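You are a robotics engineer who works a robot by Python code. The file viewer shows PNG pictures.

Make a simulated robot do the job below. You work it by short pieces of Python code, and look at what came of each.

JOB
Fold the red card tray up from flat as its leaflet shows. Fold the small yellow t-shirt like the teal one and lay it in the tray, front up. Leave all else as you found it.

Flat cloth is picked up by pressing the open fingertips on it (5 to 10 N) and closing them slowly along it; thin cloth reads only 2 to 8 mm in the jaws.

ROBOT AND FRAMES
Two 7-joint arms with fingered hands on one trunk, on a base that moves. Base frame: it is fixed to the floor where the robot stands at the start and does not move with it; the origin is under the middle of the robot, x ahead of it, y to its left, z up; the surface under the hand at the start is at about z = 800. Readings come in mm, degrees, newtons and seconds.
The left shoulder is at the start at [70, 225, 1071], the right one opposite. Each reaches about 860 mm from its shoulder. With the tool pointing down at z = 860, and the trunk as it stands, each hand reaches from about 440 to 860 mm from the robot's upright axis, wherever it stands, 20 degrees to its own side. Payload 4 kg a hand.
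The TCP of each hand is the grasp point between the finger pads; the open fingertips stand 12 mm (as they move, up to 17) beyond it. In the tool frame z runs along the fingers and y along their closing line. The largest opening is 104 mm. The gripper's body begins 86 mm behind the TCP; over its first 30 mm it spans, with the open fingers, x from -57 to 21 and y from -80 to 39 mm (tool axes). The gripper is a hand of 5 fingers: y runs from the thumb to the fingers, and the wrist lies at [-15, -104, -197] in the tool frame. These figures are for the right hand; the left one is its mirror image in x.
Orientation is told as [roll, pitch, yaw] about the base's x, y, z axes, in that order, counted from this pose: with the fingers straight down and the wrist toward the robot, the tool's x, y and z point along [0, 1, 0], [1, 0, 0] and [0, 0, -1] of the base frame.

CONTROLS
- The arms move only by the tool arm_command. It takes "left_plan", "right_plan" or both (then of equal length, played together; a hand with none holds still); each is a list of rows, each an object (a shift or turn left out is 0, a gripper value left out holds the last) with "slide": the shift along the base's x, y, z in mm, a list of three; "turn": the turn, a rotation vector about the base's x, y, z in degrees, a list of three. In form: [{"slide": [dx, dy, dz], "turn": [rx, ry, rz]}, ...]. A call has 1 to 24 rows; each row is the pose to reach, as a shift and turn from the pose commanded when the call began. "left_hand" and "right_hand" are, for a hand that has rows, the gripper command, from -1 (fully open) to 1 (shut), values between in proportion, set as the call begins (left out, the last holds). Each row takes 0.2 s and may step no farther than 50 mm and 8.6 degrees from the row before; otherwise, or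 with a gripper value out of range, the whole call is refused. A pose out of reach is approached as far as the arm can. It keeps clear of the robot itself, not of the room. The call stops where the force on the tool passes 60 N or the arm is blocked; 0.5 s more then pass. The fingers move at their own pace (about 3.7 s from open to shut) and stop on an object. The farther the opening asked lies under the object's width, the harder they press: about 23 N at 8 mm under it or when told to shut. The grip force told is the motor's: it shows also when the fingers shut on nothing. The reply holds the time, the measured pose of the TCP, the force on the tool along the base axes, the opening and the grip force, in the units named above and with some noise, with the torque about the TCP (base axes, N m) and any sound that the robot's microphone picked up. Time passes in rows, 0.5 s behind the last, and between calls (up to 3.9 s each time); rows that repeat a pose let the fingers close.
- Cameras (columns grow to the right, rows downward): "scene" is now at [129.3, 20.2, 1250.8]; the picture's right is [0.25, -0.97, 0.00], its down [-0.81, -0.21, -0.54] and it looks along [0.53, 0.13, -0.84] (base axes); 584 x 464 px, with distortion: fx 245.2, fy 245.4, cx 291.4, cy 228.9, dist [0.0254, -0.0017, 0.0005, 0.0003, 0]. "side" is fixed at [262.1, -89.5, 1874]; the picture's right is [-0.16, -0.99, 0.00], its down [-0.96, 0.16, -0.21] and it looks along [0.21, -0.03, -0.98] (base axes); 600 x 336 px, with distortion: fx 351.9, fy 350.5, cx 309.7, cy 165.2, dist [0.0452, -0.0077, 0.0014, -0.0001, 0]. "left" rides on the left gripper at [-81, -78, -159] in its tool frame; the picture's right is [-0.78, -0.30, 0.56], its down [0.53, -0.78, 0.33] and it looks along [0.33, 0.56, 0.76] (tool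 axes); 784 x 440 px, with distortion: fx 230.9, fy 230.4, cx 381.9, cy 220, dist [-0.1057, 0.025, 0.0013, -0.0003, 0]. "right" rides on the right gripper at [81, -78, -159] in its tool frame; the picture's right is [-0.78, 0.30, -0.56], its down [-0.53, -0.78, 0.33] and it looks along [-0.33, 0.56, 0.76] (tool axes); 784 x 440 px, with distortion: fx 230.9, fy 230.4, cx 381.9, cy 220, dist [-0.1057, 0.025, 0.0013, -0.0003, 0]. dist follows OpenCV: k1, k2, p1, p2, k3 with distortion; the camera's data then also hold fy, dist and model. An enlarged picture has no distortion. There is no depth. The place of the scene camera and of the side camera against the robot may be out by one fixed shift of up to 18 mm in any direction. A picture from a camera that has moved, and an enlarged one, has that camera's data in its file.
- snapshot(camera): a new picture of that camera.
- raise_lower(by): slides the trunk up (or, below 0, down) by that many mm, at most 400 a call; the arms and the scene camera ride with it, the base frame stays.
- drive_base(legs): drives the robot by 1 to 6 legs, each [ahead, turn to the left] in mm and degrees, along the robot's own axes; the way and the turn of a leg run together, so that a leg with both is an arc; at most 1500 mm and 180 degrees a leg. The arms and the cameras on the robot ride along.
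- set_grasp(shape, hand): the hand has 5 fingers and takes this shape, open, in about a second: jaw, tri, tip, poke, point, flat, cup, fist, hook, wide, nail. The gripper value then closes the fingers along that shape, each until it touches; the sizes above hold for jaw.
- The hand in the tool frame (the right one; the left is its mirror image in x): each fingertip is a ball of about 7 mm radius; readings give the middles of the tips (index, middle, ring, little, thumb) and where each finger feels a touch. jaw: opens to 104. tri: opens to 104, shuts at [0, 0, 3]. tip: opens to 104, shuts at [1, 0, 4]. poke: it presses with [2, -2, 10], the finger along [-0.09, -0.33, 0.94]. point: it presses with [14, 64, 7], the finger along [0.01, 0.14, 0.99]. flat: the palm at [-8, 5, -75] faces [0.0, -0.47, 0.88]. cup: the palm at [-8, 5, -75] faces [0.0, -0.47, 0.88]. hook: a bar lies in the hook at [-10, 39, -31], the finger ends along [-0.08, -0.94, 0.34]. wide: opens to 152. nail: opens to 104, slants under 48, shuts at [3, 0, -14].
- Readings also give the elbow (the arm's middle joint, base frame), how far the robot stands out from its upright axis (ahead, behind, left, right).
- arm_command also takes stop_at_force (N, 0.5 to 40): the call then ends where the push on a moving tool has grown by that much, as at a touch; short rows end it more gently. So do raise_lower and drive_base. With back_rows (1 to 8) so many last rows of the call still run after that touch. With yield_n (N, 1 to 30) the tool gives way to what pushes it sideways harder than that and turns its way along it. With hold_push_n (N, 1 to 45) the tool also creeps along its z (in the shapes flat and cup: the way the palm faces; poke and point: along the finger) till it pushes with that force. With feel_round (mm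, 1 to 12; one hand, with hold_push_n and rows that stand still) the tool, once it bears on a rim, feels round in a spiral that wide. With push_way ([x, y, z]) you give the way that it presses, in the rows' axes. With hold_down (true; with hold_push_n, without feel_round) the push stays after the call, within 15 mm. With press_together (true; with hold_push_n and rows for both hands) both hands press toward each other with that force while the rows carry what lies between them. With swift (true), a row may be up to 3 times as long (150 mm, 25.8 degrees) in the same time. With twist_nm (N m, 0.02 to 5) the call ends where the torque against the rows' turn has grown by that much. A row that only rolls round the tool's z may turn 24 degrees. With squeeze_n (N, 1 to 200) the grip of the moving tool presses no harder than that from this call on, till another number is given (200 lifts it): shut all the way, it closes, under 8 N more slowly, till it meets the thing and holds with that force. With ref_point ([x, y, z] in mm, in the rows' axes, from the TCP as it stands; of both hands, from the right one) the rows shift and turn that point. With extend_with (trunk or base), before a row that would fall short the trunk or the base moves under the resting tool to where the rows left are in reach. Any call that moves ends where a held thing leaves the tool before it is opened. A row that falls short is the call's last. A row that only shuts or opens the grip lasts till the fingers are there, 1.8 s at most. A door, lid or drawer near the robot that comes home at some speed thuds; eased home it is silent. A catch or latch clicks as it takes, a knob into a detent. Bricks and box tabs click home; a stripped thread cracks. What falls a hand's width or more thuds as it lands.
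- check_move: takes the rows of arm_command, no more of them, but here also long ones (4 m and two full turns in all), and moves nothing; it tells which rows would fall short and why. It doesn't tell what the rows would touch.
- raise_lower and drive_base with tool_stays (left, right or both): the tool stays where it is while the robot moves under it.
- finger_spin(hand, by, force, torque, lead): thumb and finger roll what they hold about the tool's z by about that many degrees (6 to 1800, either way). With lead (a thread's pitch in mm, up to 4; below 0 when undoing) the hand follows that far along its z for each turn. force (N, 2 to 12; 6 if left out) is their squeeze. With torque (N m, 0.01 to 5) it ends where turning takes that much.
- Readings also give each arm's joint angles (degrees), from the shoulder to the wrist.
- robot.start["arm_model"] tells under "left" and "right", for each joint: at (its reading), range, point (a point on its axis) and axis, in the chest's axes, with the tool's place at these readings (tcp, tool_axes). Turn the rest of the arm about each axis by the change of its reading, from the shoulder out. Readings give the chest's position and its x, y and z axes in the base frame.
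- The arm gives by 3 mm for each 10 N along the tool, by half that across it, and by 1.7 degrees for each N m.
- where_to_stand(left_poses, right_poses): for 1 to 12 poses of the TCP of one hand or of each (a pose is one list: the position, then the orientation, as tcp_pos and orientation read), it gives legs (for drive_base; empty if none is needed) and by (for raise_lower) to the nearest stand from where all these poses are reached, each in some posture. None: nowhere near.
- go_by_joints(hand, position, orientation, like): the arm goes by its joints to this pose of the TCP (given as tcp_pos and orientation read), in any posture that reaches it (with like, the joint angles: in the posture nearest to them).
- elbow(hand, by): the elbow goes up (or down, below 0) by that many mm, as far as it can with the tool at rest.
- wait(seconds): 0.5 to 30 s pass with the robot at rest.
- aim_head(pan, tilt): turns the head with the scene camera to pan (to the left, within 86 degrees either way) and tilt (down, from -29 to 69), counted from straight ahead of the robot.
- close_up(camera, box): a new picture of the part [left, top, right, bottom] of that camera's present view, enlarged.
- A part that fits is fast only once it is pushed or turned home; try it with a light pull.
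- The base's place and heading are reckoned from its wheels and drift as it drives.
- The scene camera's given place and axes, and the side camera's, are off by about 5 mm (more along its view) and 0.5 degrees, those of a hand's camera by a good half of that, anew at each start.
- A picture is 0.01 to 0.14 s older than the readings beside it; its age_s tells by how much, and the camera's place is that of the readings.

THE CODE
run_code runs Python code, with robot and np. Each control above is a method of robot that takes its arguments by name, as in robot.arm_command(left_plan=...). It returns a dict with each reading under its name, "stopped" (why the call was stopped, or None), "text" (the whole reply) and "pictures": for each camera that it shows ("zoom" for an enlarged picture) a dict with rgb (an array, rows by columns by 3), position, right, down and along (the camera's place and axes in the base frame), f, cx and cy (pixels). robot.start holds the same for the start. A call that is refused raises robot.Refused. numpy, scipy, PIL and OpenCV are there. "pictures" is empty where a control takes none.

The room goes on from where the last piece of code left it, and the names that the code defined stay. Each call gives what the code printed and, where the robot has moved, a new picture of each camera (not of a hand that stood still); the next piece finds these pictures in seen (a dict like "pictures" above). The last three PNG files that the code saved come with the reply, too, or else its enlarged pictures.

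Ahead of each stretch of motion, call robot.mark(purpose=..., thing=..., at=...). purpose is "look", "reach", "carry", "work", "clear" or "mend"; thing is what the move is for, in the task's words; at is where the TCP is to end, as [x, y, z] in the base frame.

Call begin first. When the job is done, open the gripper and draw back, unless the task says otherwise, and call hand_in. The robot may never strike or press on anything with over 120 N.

Request:
begin()

```text
The code runs in /workdir/runs/start0.
time_s: 0.0
left_tcp_pos: [481.1, 338.7, 1000.3]
left_orientation: [0.0, 0.0, 0.0]
left_force: [0.0, 0.0, 0.0]
left_wrist_torque: [0.0, 0.0, 0.0]
left_opening: 103.7
left_gripper_force: 0.0
left_shape: jaw
left_fingertips: [[-5.9, 58.1, 3.0], [11.1, 59.5, 4.2], [27.5, 60.4, 0.0], [42.3, 56.8, -19.2], [-0.1, -58.7, 1.3]]
left_joint angles: [58.5, 67.6, -26.1, 119.8, 70.4, -97.7, 37.6]
left_elbow: [193.0, 527.0, 1016.0]
right_tcp_pos: [385.8, -439.6, 929.7]
right_orientation: [0.0, 0.0, 0.0]
right_force: [0.0, 0.0, 0.0]
right_wrist_torque: [0.0, 0.0, 0.0]
right_opening: 103.7
right_gripper_force: 0.1
right_shape: jaw
right_fingertips: [[6.5, 57.9, 3.7], [-10.8, 58.9, 3.6], [-28.9, 59.0, -0.3], [-42.9, 57.2, -19.6], [-0.3, -59.0, 2.6]]
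right_joint angles: [-16.2, 63.4, 47.4, 128.0, 72.4, -92.8, 17.0]
right_elbow: [46.0, -527.0, 938.0]
trunk travel left (down, up): [-566.0, 374.0]
robot x, y, heading: [-2.1, 2.3, -0.1]
stands out: [560.0, 270.0, 610.0, 600.0]
chest position: [0.1, 0.0, 1070.7]
chest axes: [[1.0, 0.0, -0.0001], [0.0, 1.0, 0.0], [0.0001, 0.0, 1.0]]
head pan, tilt: [14.3, 57.0]
at 0 s; pictures: scene, right, left, side
```

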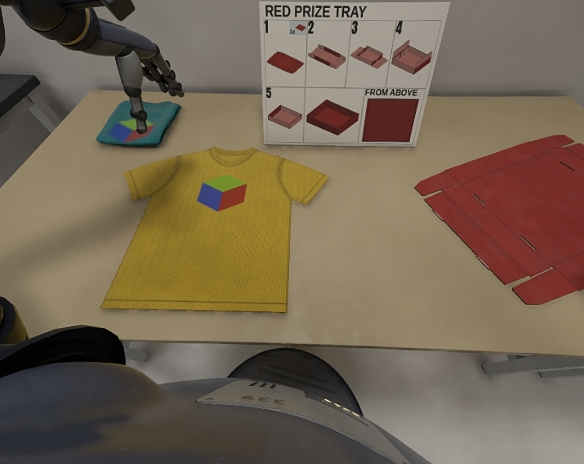

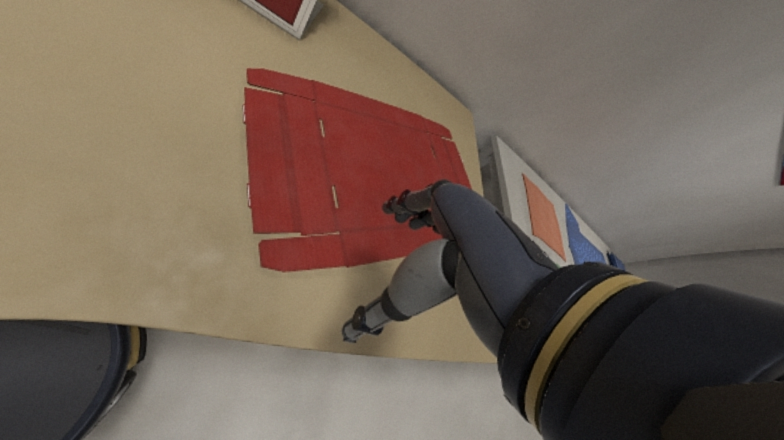

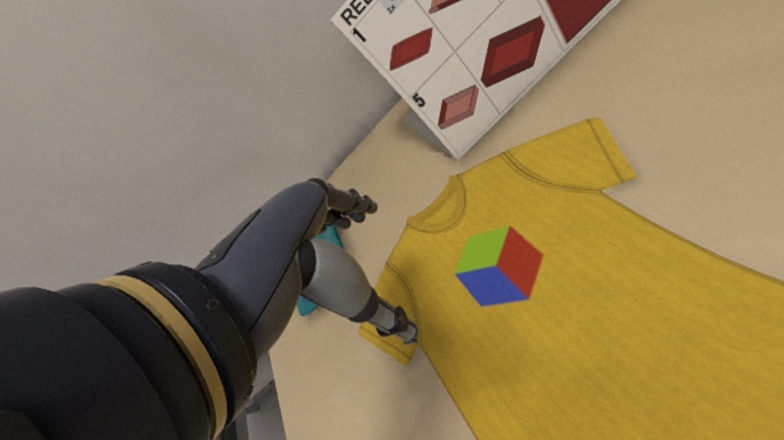

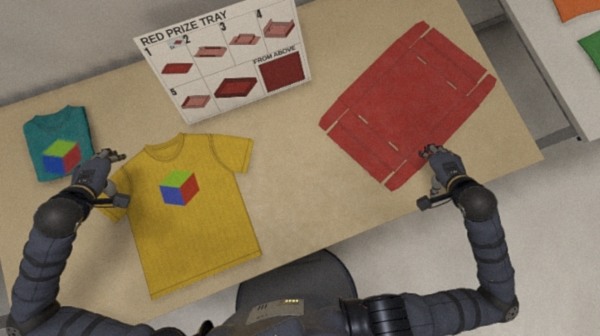

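```python
import cv2, os, json
from PIL import Image
def save(p,name):
    Image.fromarray(p['rgb']).save(name)
print(robot.start.keys())
print(robot.start['pictures']['scene'].keys())
r=robot.close_up(camera='scene',box=[255,0,455,150]); z=r['pictures']['zoom']; print(z['rgb'].shape, {k:v for k,v in z.items() if k!='rgb'}); save(z,'a.png')
r=robot.close_up(camera='side',box=[310,10,510,200]); z1=r['pictures']['zoom']; save(z1,'b.png')
r=robot.close_up(camera='side',box=[10,90,130,200]); z2=r['pictures']['zoom']; save(z2,'c.png')
print(r['text'])
```

```text
dict_keys(['stopped', 'text', 'time_s', 'left_tcp_pos', 'left_orientation', 'left_force', 'left_wrist_torque', 'left_opening', 'left_gripper_force', 'left_shape', 'left_fingertips', 'left_joint angles', 'left_elbow', 'right_tcp_pos', 'right_orientation', 'right_force', 'right_wrist_torque', 'right_opening', 'right_gripper_force', 'right_shape', 'right_fingertips', 'right_joint angles', 'right_elbow', 'trunk travel left (down, up)', 'robot x, y, heading', 'stands out', 'chest position', 'chest axes', 'head pan, tilt', 'pictures', 'arm_model'])
dict_keys(['position', 'right', 'down', 'along', 'f', 'cx', 'cy', 'fy', 'dist', 'model', 'age_s', 'rgb'])
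(462, 584, 3) {'position': array([ 129.3,   20.2, 1250.8]), 'right': array([ 0.2465, -0.9691,  0.    ]), 'down': array([-0.8127, -0.2067, -0.5448]), 'along': array([ 0.5279,  0.1343, -0.8386]), 'f': 724.3, 'cx': 107.2, 'cy': 677.3, 'age_s': 0.015}
3.04 times; it has an f, cx and cy of its own
at 0 s; pictures: a.png, b.png, c.png
```

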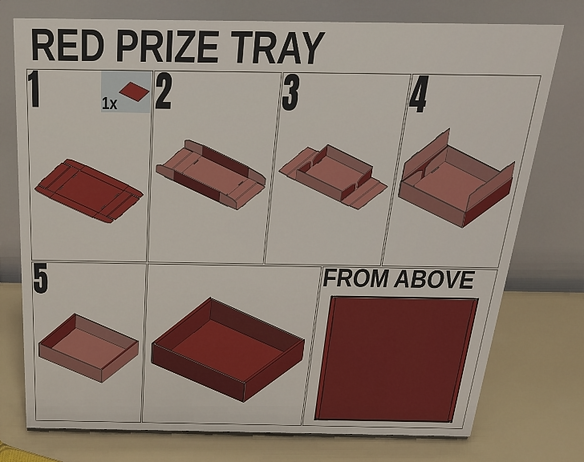

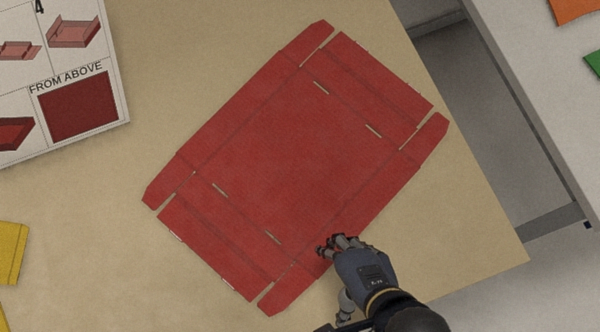

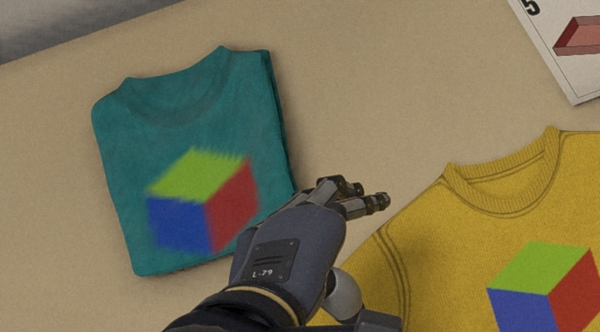

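```python
def zoom(cam,box):
    return robot.close_up(camera=cam,box=box)['pictures']['zoom']
ims=[zoom('scene',b)['rgb'] for b in ([262,35,350,90],[345,35,437,90],[262,88,365,146])]
for i,im in enumerate(ims):
    Image.fromarray(im).resize((im.shape[1]*2,im.shape[0]*2),Image.BICUBIC).save(f'l{i}.png')
    print(im.shape)
```

```text
(462, 584, 3)
(462, 584, 3)
(462, 584, 3)
at 0 s; pictures: l0.png, l1.png, l2.png
```

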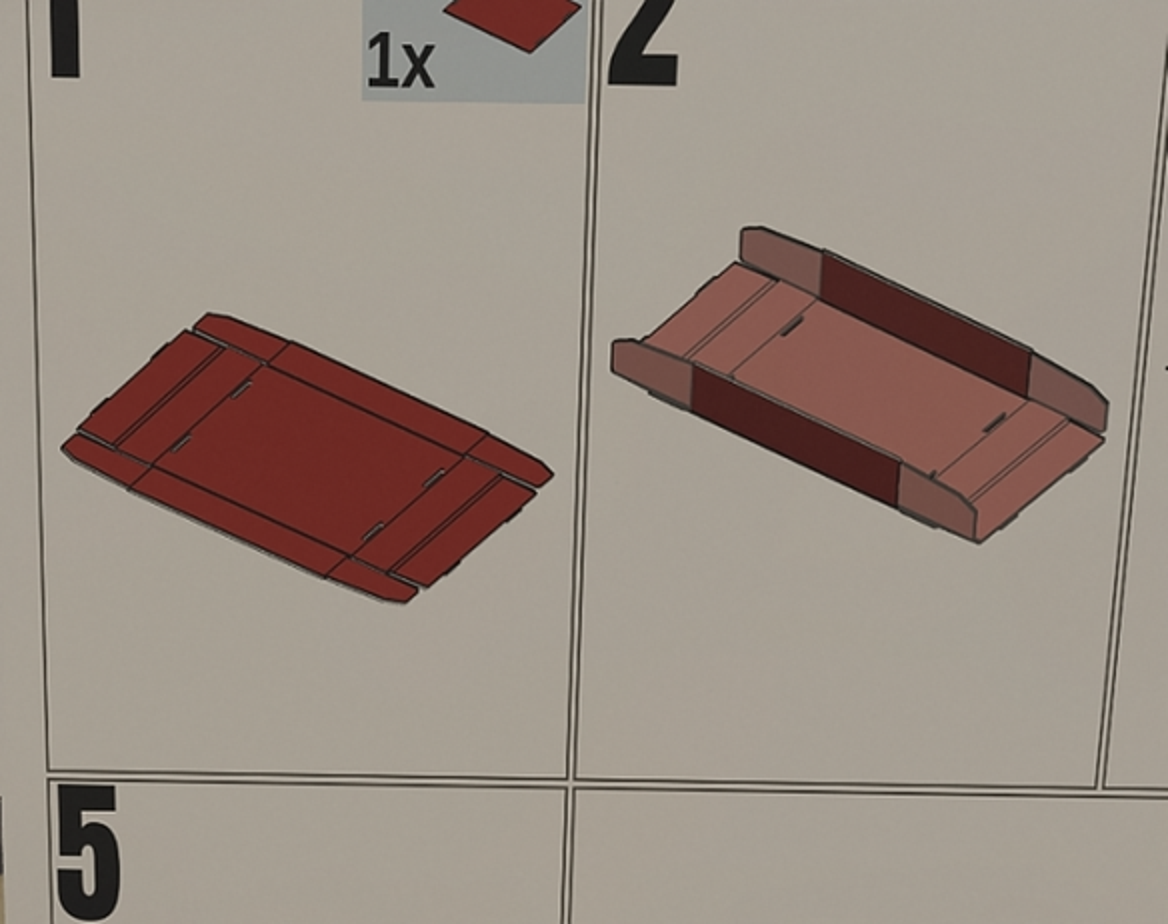

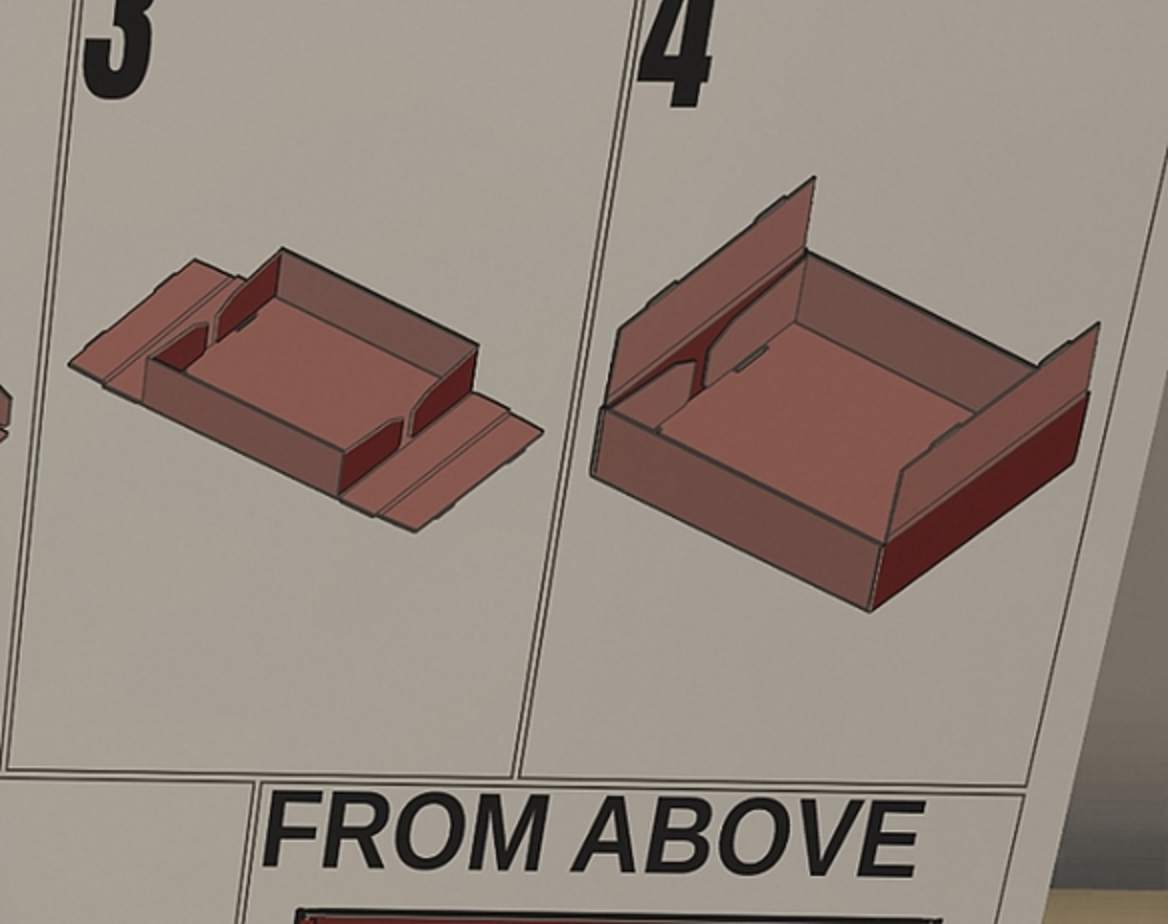

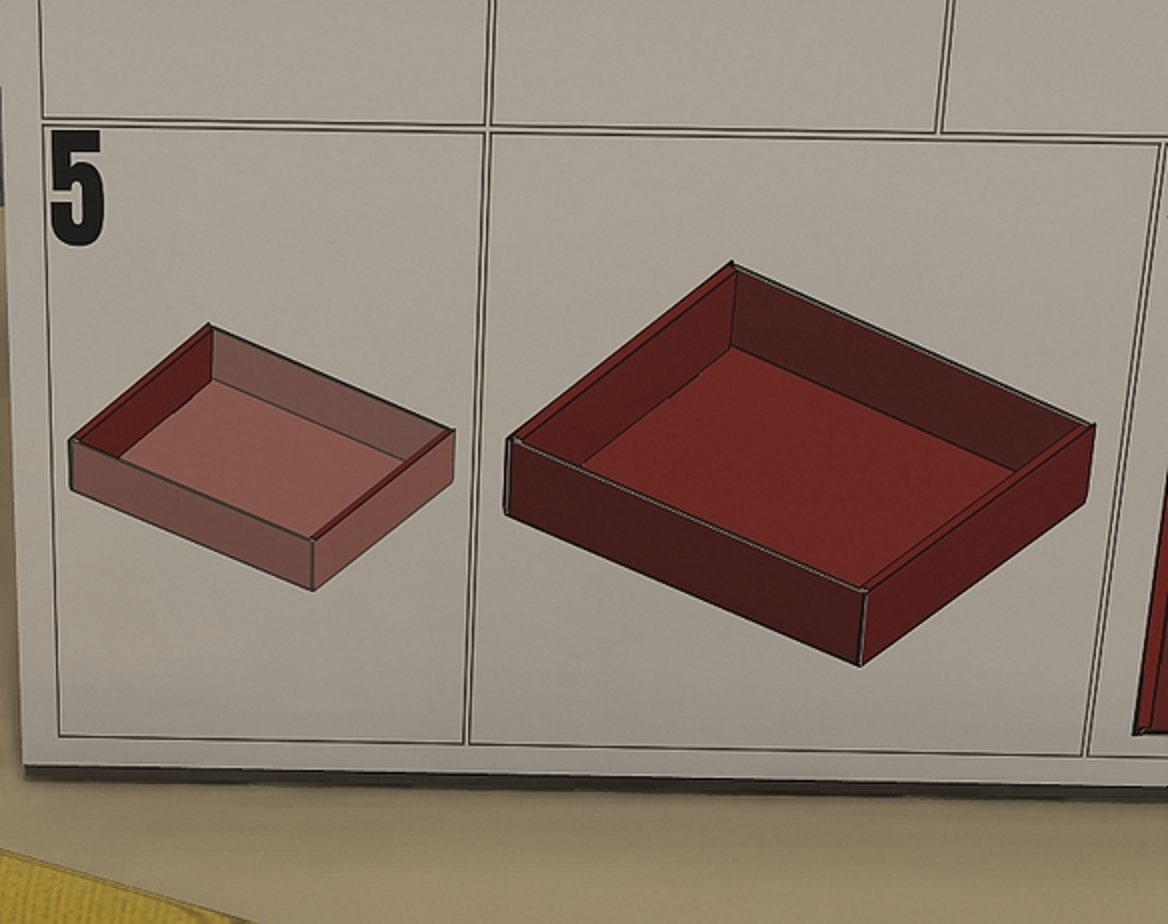

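```python
from scipy.spatial.transform import Rotation as Rot
def camK(p):
    f=p['f']; fy=p.get('fy',f); d=np.array(p.get('dist',[0,0,0,0,0]),float)
    return np.array([[f,0,p['cx']],[0,fy,p['cy']],[0,0,1.]]),d
def camR(p):
    R=np.array([p['right'],p['down'],p['along']],float); return R
def proj(p,P):
    P=np.asarray(P,float).reshape(-1,3); K,d=camK(p)
    Q=(P-np.array(p['position']))@camR(p).T
    x=Q[:,0]/Q[:,2]; y=Q[:,1]/Q[:,2]; r2=x*x+y*y
    k1,k2,p1,p2,k3=d[:5]
    s=1+k1*r2+k2*r2**2+k3*r2**3
    xd=x*s+2*p1*x*y+p2*(r2+2*x*x); yd=y*s+p1*(r2+2*y*y)+2*p2*x*y
    uv=np.stack([K[0,0]*xd+K[0,2],K[1,1]*yd+K[1,2]],1)
    uv[Q[:,2]<=1]=-1e4
    return uv
def ray(p,uv):
    K,d=camK(p)
    n=cv2.undistortPointsIter(np.array(uv,float).reshape(-1,1,2),K,d,None,None,(3,100,1e-9)).reshape(-1,2)
    v=np.c_[n,np.ones(len(n))]@camR(p)
    return v/np.linalg.norm(v,axis=1,keepdims=True)
def unproj(p,uv,z=800):
    v=ray(p,uv); o=np.array(p['position'],float)
    t=(z-o[2])/v[:,2]
    return o+v*t[:,None]
def ortho(p,x0,x1,y0,y1,z=800,s=2,grid=50,name=None):
    # image: up = +x, right = -y
    xs=np.arange(x1,x0,-1/s); ys=np.arange(y1,y0,-1/s)
    X,Y=np.meshgrid(xs,ys,indexing='ij')
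    uv=proj(p,np.c_[X.ravel(),Y.ravel(),np.full(X.size,z)]).astype(np.float32)
    im=cv2.remap(p['rgb'],uv[:,0].reshape(X.shape),uv[:,1].reshape(X.shape),cv2.INTER_CUBIC)
    im=np.ascontiguousarray(im)
    if grid:
        ov=im.copy()
        for x in np.arange(np.ceil(x0/grid)*grid,x1,grid):
            r_=int(round((x1-x)*s)); cv2.line(ov,(0,r_),(im.shape[1],r_),(255,255,255),1); cv2.putText(im,str(int(x)),(2,r_-2),0,0.45,(0,0,255),1);cv2.putText(ov,str(int(x)),(2,r_-2),0,0.45,(0,0,255),1)
        for y in np.arange(np.ceil(y0/grid)*grid,y1,grid):
            c=int(round((y1-y)*s)); cv2.line(ov,(c,0),(c,im.shape[0]),(255,255,255),1); cv2.putText(im,str(int(y)),(c+2,12),0,0.45,(0,0,255),1);cv2.putText(ov,str(int(y)),(c+2,12),0,0.45,(0,0,255),1)
        im=cv2.addWeighted(im,0.75,ov,0.25,0)
    if name: Image.fromarray(im).save(name)
    return im
S=robot.start['pictures']
ortho(S['side'],100,1000,-950,850,s=0.8,grid=100,name='a.png')
ortho(z1,300,900,-750,-150,s=1.8,name='b.png')
ortho(S['right'],300,900,-750,-150,s=1.8,name='c.png')
print(json.dumps(robot.start['arm_model'],default=lambda o:np.array(o).tolist()))
```

```text
{"left": {"at": [58.49, 67.62, -26.07, 119.83, 70.43, -97.71, 37.63], "range": [[-66.0, 170.0], [-23.0, 147.0], [-147.0, 147.0], [2.0, 144.0], [-164.0, 164.0], [-115.0, 115.0], [-172.0, 172.0]], "point": [[69.9, 155.0, 0.1], [69.9, 225.0, 0.1], [102.0, 316.6, -19.6], [193.3, 526.8, -54.5], [261.2, 481.2, 5.0], [376.4, 353.6, 127.0], [409.5, 353.6, 83.1]], "axis": [[0.0, -1.0, 0.0], [0.5226, 0.0, 0.8526], [-0.3245, -0.9247, 0.199], [0.4785, -0.3419, -0.8088], [-0.5464, 0.6051, -0.5791], [-0.4875, -0.7919, -0.3677], [-0.6016, -0.0005, 0.7988]], "slides": [false, false, false, false, false, false, false], "tcp": [480.8, 338.7, -70.2], "tool_axes":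 [[-0.0004, 1.0, 0.0004], [1.0, 0.0004, -0.0003], [-0.0003, 0.0004, -1.0]]}, "right": {"at": [-16.16, 63.45, 47.39, 128.02, 72.4, -92.82, 16.97], "range": [[-66.0, 170.0], [-23.0, 147.0], [-147.0, 147.0], [2.0, 144.0], [-164.0, 164.0], [-115.0, 115.0], [-172.0, 172.0]], "point": [[69.9, -155.0, 0.1], [69.9, -225.0, 0.1], [57.6, -313.5, -42.4], [45.5, -526.8, -132.7], [126.6, -516.0, -73.1], [281.1, -454.5, 56.4], [314.2, -454.5, 12.5]], "axis": [[0.0, -1.0, 0.0], [-0.9605, 0.0, 0.2782], [-0.1243, -0.8945, -0.4293], [-0.5384, -0.3026, 0.7865], [0.7332, 0.2918, 0.6142], [0.2331, -0.9564, 0.1761], [0.602, -0.0003, -0.7985]], "slides": [false, false, false, false, false, false, false], "tcp": [385.6, -439.5, -140.8], "tool_axes": [[0.0, 1.0, -0.0004], [1.0, 0.0, 0.0002], [0.0002, -0.0004, -1.0]]}}
at 0 s; pictures: a.png, b.png, c.png
```

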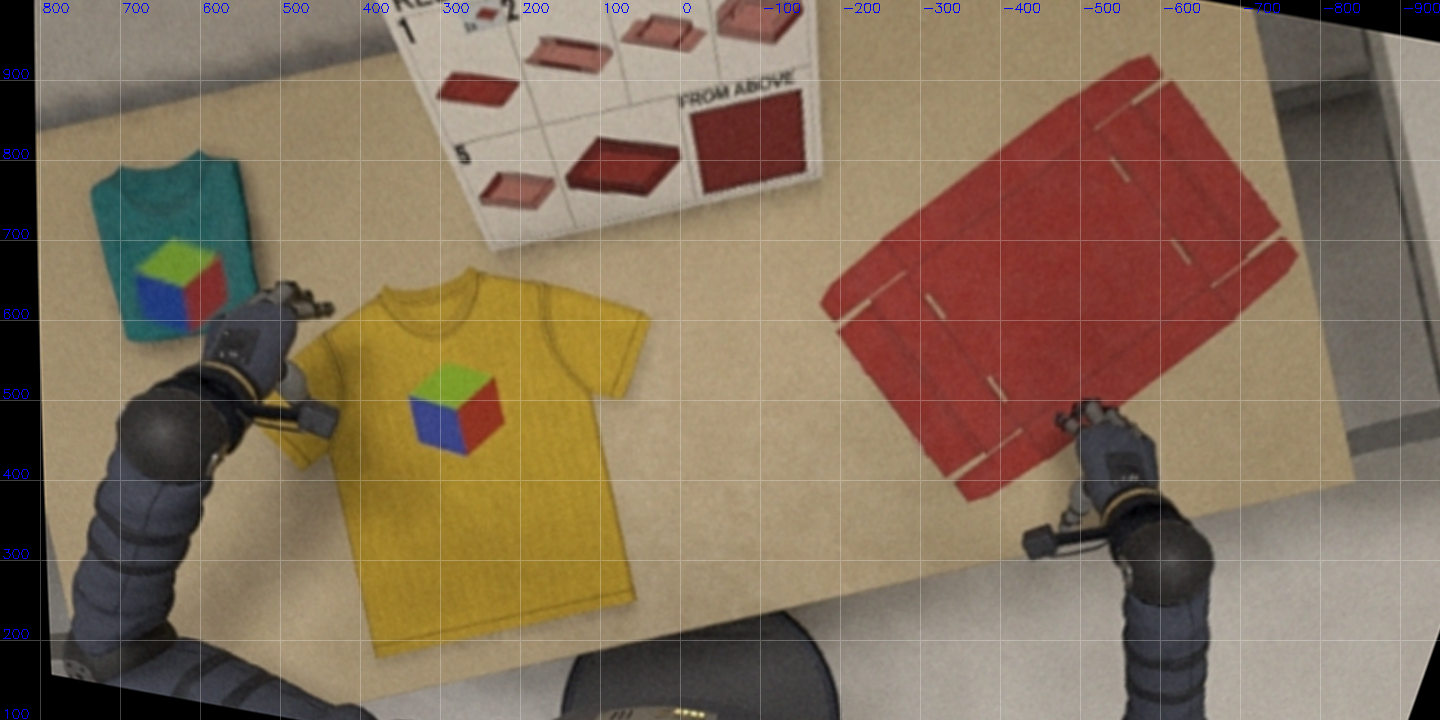

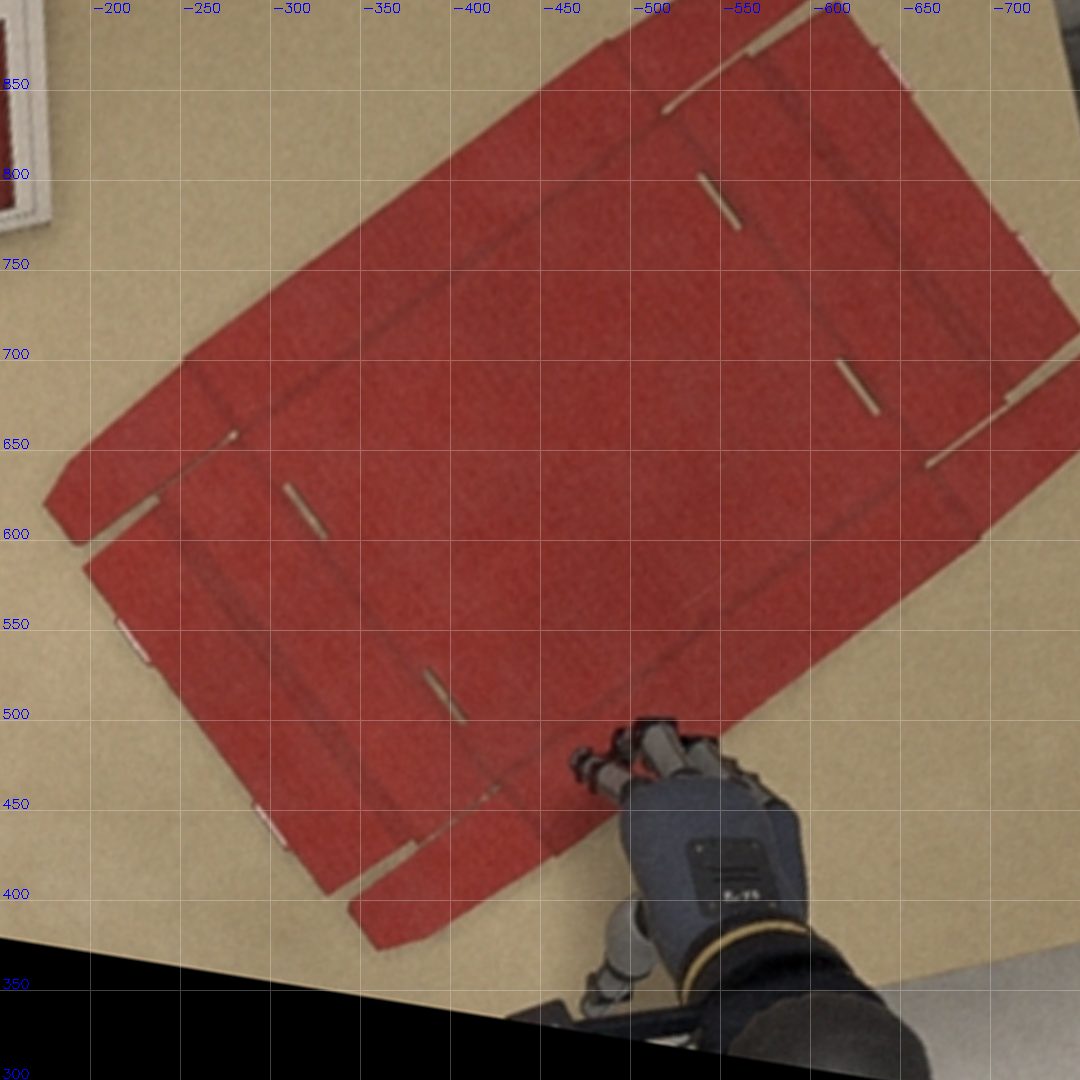

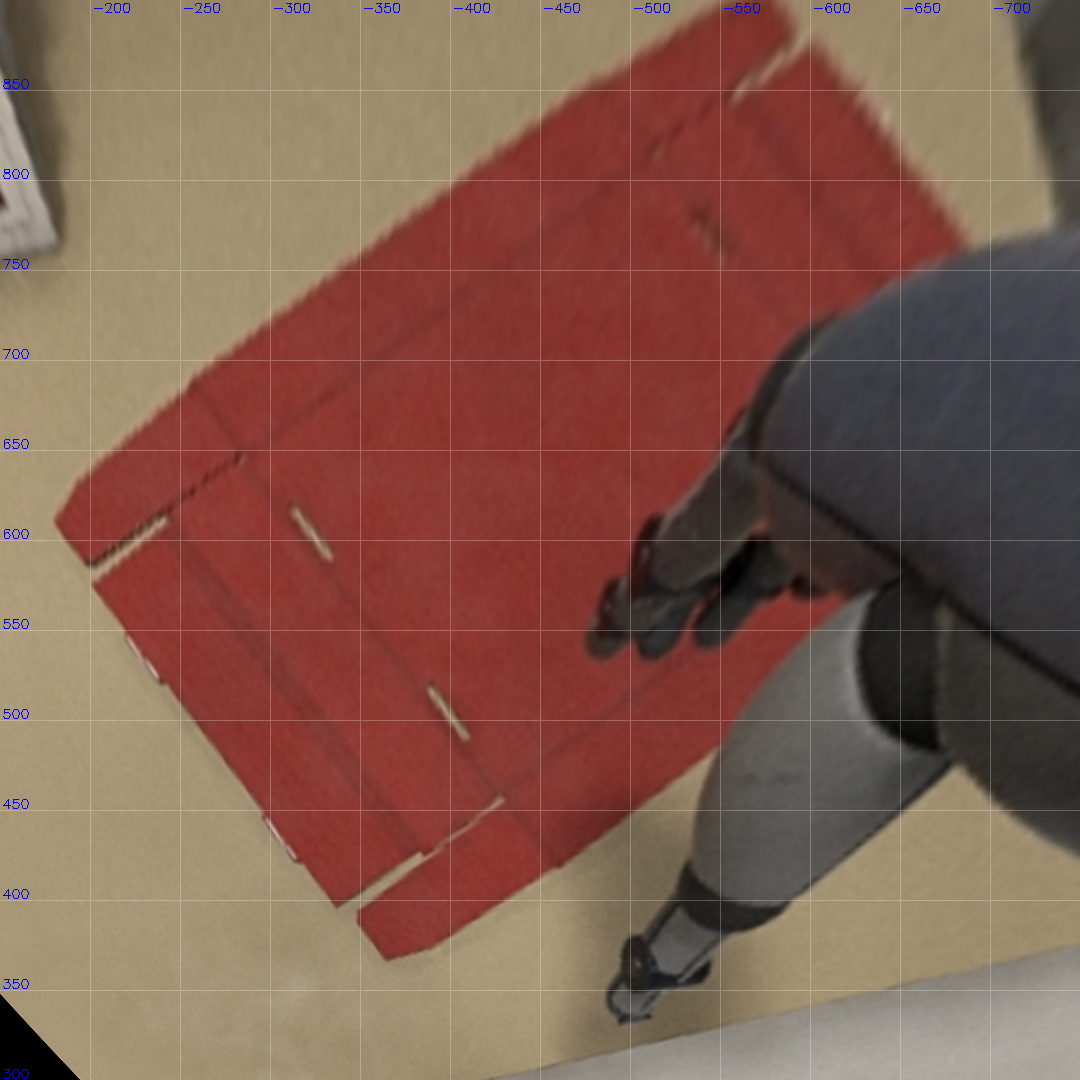

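```python
def zs(cam,box,name,k=2):
    z=zoom(cam,box); im=z['rgb']
    Image.fromarray(im).resize((int(im.shape[1]*k),int(im.shape[0]*k)),Image.BICUBIC).save(name)
    return z
zr1=zs('right',[230,180,400,285],'a.png',1.6)
zr2=zs('right',[230,55,400,160],'b.png',1.6)
zs1=zs('scene',[405,125,584,315],'c.png',2)
```

```text
at 0 s; pictures: a.png, b.png, c.png
```

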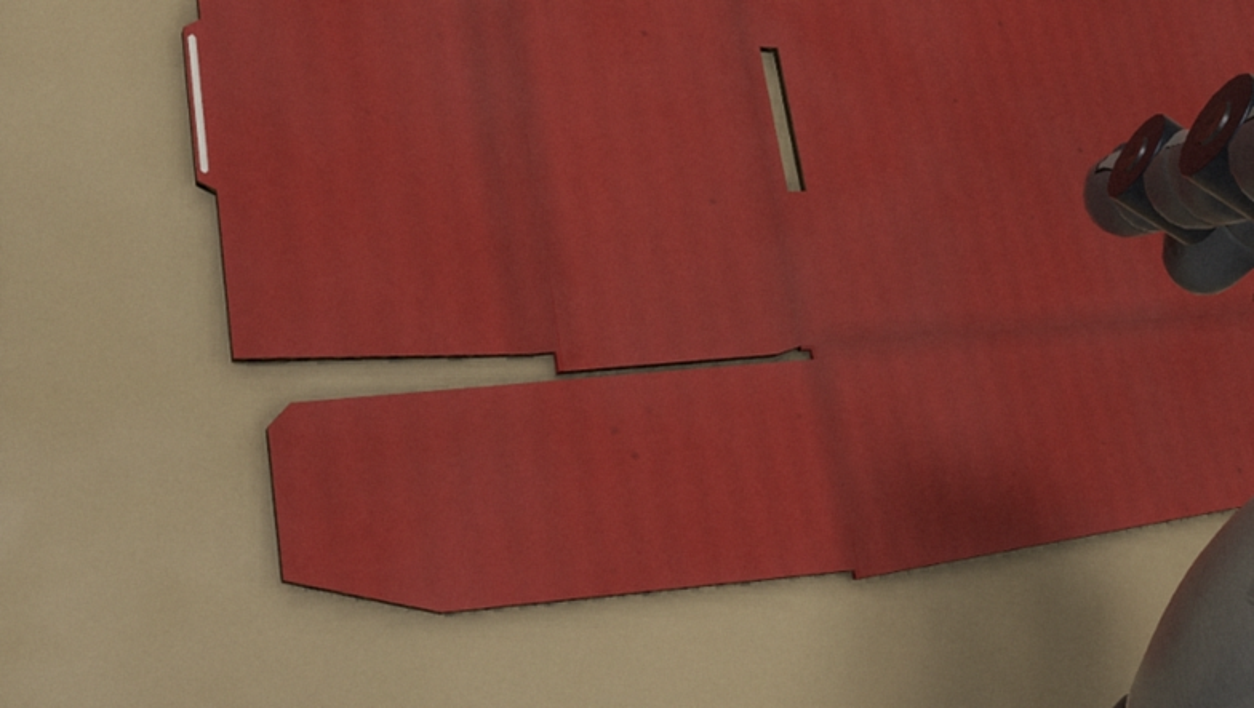

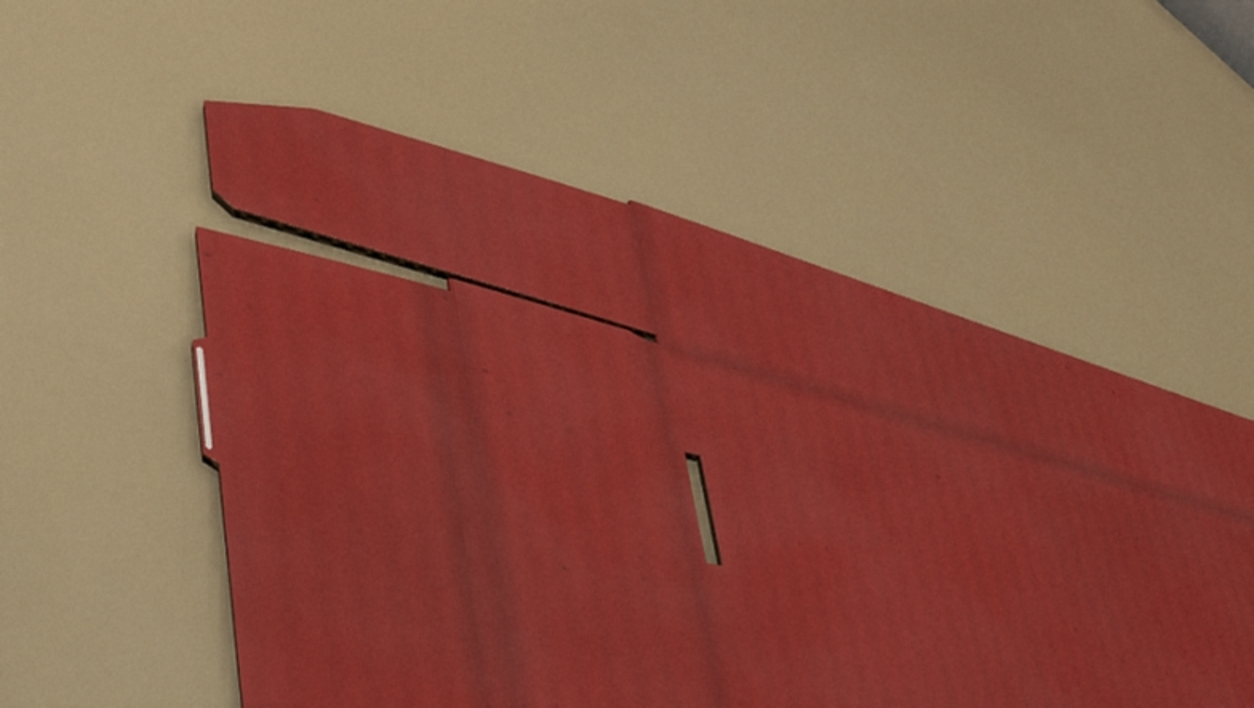

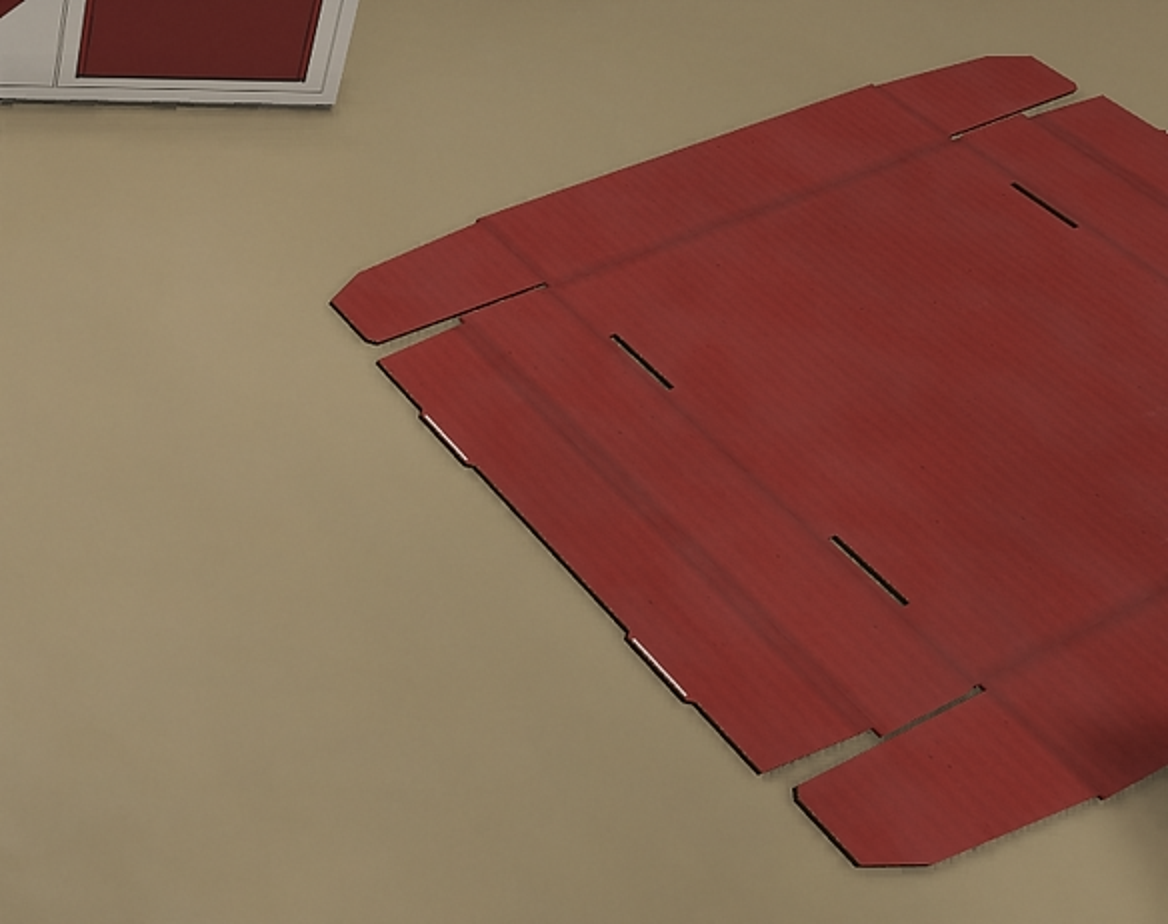

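```python
def tri(obs):
    A=np.zeros((3,3)); b=np.zeros(3); L=[]
    for p,uv in obs:
        v=ray(p,[uv])[0]; o=np.array(p['position'],float); M=np.eye(3)-np.outer(v,v); A+=M; b+=M@o; L.append((M,o))
    X=np.linalg.solve(A,b)
    return X,[round(float(np.linalg.norm(M@(X-o))),1) for M,o in L]
def sc(uv,k): return ((uv[0]+0.5)/k-0.5,(uv[1]+0.5)/k-0.5)
pts={'earNL_tip_out':(zr1,(283,580),(857,863)),'earNL_chamf':(zr1,(443,611),(930,864)),'earNL_tip_in':(zr1,(291,403),(798,787)),
'wallN_L':(zr1,(855,577),(1102,798)),'slitNL':(zr1,(812,351),(982,686)),'innerNL':(zr1,(233,357),(761,770)),'stepNL':(zr1,(557,371),(882,735)),
'slotN_a':(zr1,(778,47),(838,536)),'slotN_b':(zr1,(804,190),(909,601)),
'earFL_tip_out':(zr2,(206,101),(331,302)),'earFL_chamf':(zr2,(314,109),(360,272)),'wallF_L':(zr2,(629,201),(477,218)),'slitFL':(zr2,(656,336),(546,284)),'innerFL':(zr2,(197,228),(378,361)),'stepFL':(zr2,(449,279),(459,319)),
'slotF_a':(zr2,(699,454),(616,334)),'slotF_b':(zr2,(721,563),(674,386))}
for k,(p,a,b) in pts.items():
    X,e=tri([(p,sc(a,1.6)),(zs1,sc(b,2))]); print(k,X.round(1),e, unproj(p,[sc(a,1.6)],803)[0].round(1), unproj(zs1,[sc(b,2)],803)[0].round(1))
zt=zs('scene',[85,85,195,155],'a.png',2)
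zt2=zs('left',[280,210,370,330],'b.png',1.6)
zt3=zs('side',[15,98,110,190],'c.png',2)
```

```text
earNL_tip_out [ 369.1 -365.4  787.3] [0.1, 0.1] [ 366. -365.  803.] [ 360.9 -352.4  803. ]
earNL_chamf [ 376.2 -392.6  787.2] [0.6, 0.6] [ 373.1 -390.5  803. ] [ 367.1 -378.6  803. ]
earNL_tip_in [ 396.7 -349.4  788.1] [0.8, 0.8] [ 393.  -349.6  803. ] [ 387.3 -337.6  803. ]
wallN_L [ 421.5 -465.4  787.7] [0.6, 0.6] [ 416.3 -459.8  803. ] [ 411.2 -449.5  803. ]
slitNL [ 463.3 -433.8  787.9] [0.7, 0.7] [ 456.2 -429.9  803. ] [ 451.6 -419.   803. ]
innerNL [ 399.8 -336.4  788.4] [0.1, 0.1] [ 395.4 -337.4  803. ] [ 391.2 -325.2  803. ]
stepNL [ 428.5 -387.3  788.3] [0.4, 0.4] [ 422.9 -385.8  803. ] [ 418.6 -374.4  803. ]
slotN_a [ 527.9 -392.1  789.3] [0.9, 0.9] [ 518.9 -390.5  803. ] [ 514.9 -379.5  803. ]
slotN_b [ 498.8 -414.4  788.7] [0.2, 0.2] [ 489.9 -411.7  803. ] [ 487.2 -400.9  803. ]
earFL_tip_out [ 620.5 -174.2  788. ] [1.7, 1.7] [ 607.2 -182.6  803. ] [ 602.1 -167.4  803. ]
earFL_chamf [ 643.5 -188.5  789.2] [0.8, 0.8] [ 629.2 -195.9  803. ] [ 626.9 -181.9  803. ]
wallF_L [ 702.7 -252.1  787.4] [0.8, 0.8] [ 683.5 -257.4  803. ] [ 682.2 -242.6  803. ]
slitFL [ 660.9 -283.2  787.8] [1.4, 1.4] [ 645.1 -286.7  803. ] [ 641.4 -272.5  803. ]
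innerFL [ 584.5 -195.9  788.1] [1.1, 1.1] [ 572.2 -203.5  803. ] [ 568.3 -188.6  803. ]
stepFL [ 625.4 -237.8  787.1] [1.7, 1.7] [ 611.  -243.7  803. ] [ 606.  -228.3  803. ]
slotF_a [ 631.7 -312.7  788.9] [1.2, 1.2] [ 618.1 -314.7  803. ] [ 614.7 -302.   803. ]
slotF_b [ 602.5 -335.3  789. ] [0.9, 0.9] [ 589.8 -336.3  803. ] [ 586.9 -324.1  803. ]
at 0 s; pictures: a.png, b.png, c.png
```

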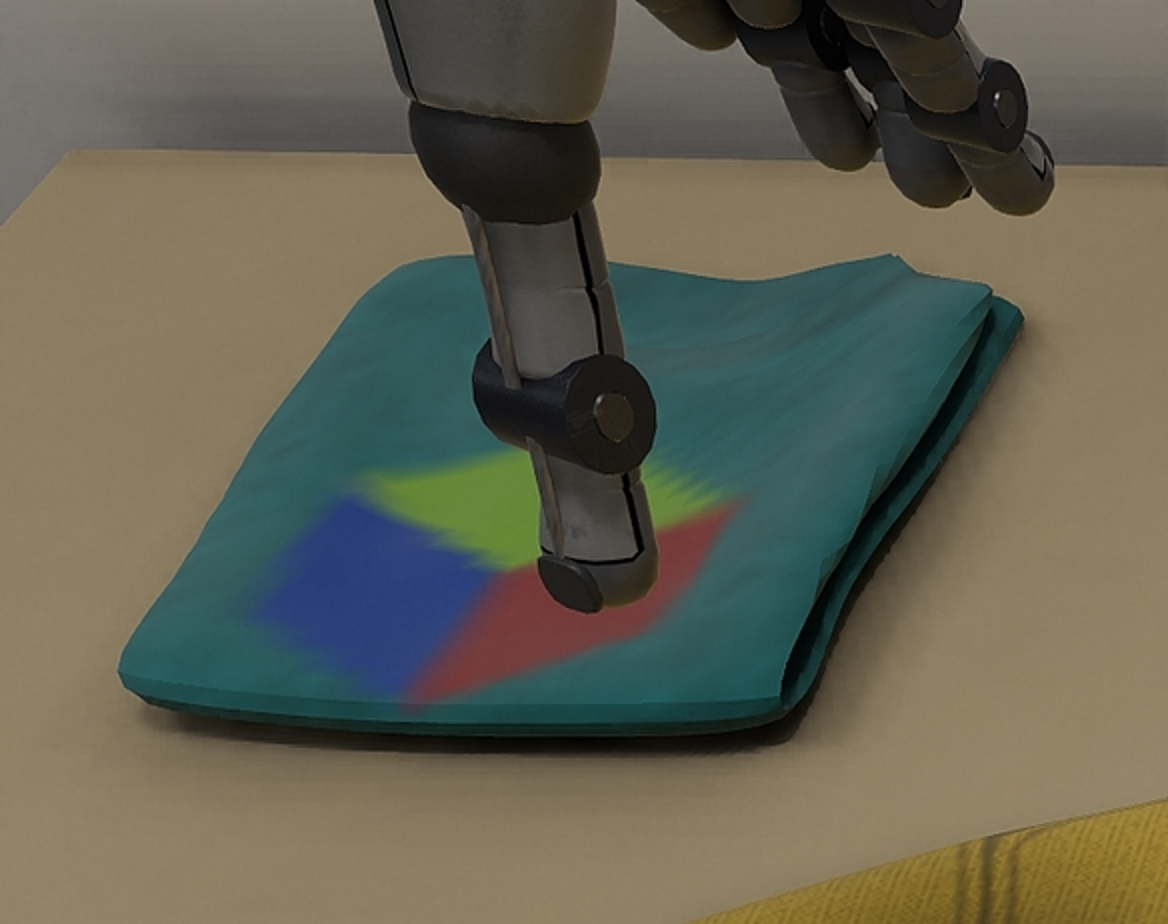

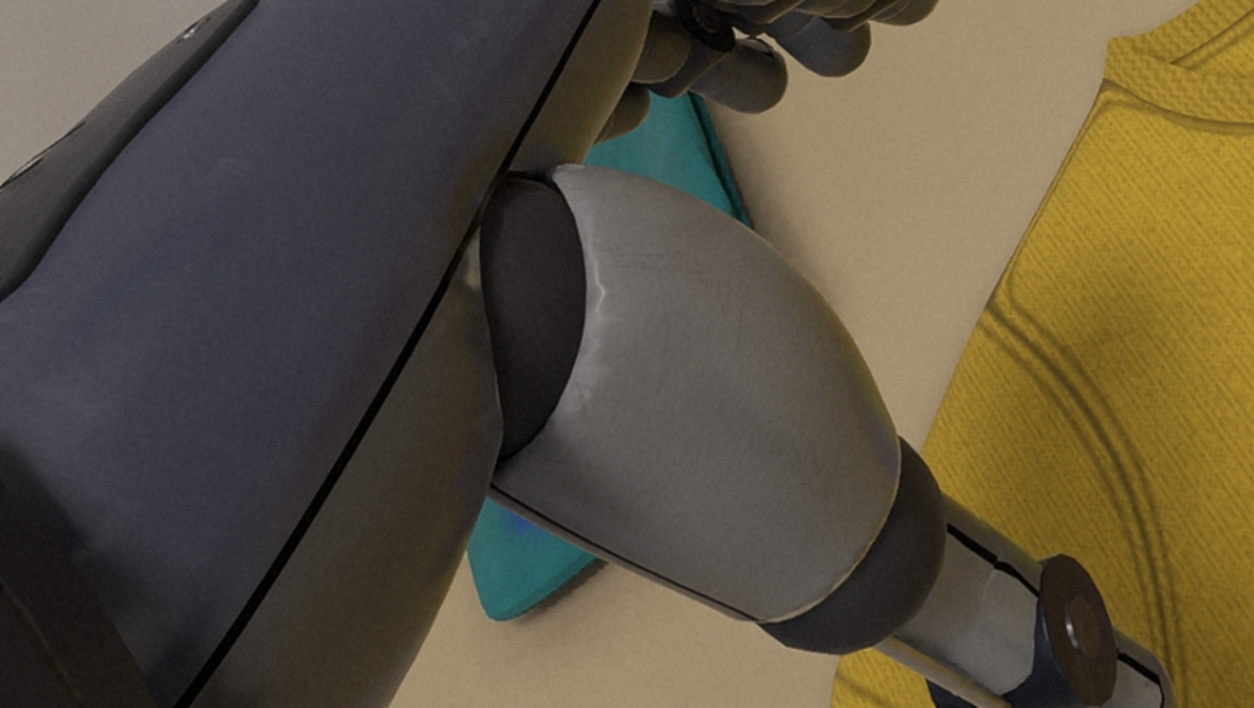

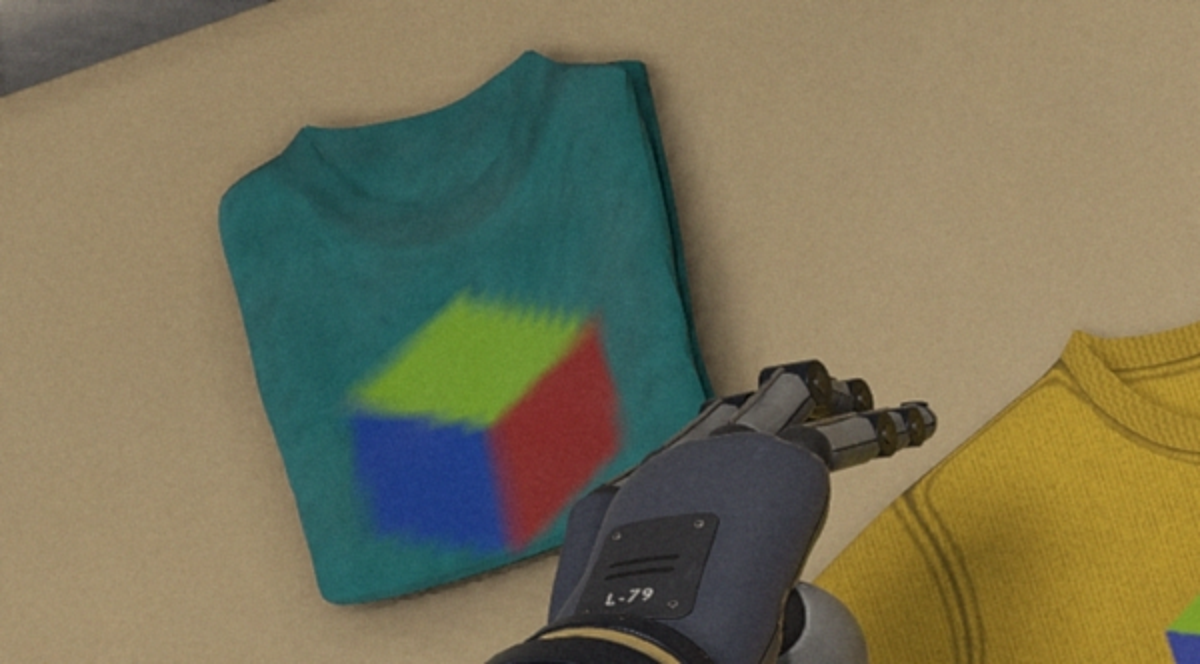

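```python
za=zs('scene',[400,320,584,464],'a.png',1.6)
zb=zs('side',[400,0,600,336],'b.png',2)
zc=zs('scene',[60,320,384,464],'c.png',1.6)
for uv in [(483,365),(510,357),(584,367),(584,375),(140,360)]:
    print(uv,unproj(S['scene'],[uv],0).round(0),unproj(S['scene'],[uv],300).round(0))
for uv in [(530,140),(580,135),(470,25),(510,15)]:
    print(uv,unproj(S['side'],[uv],0).round(0),unproj(S['side'],[uv],300).round(0))
```

```text
(483, 365) [[ 433. -772.    0.]] [[ 360. -582.  300.]]
(510, 357) [[ 498. -892.    0.]] [[ 409. -673.  300.]]
(584, 367) [[  539. -1184.     0.]] [[ 441. -895.  300.]]
(584, 375) [[  505. -1173.     0.]] [[ 415. -887.  300.]]
(140, 360) [[ 75. 704.   0.]] [[ 88. 540. 300.]]
(530, 140) [[  614. -1362.     0.]] [[  558. -1159.   300.]]
(580, 135) [[  599. -1630.     0.]] [[  545. -1384.   300.]]
(470, 25) [[ 1352. -1220.     0.]] [[ 1178. -1039.   300.]]
(510, 15) [[ 1376. -1464.     0.]] [[ 1198. -1244.   300.]]
at 0 s; pictures: a.png, b.png, c.png
```

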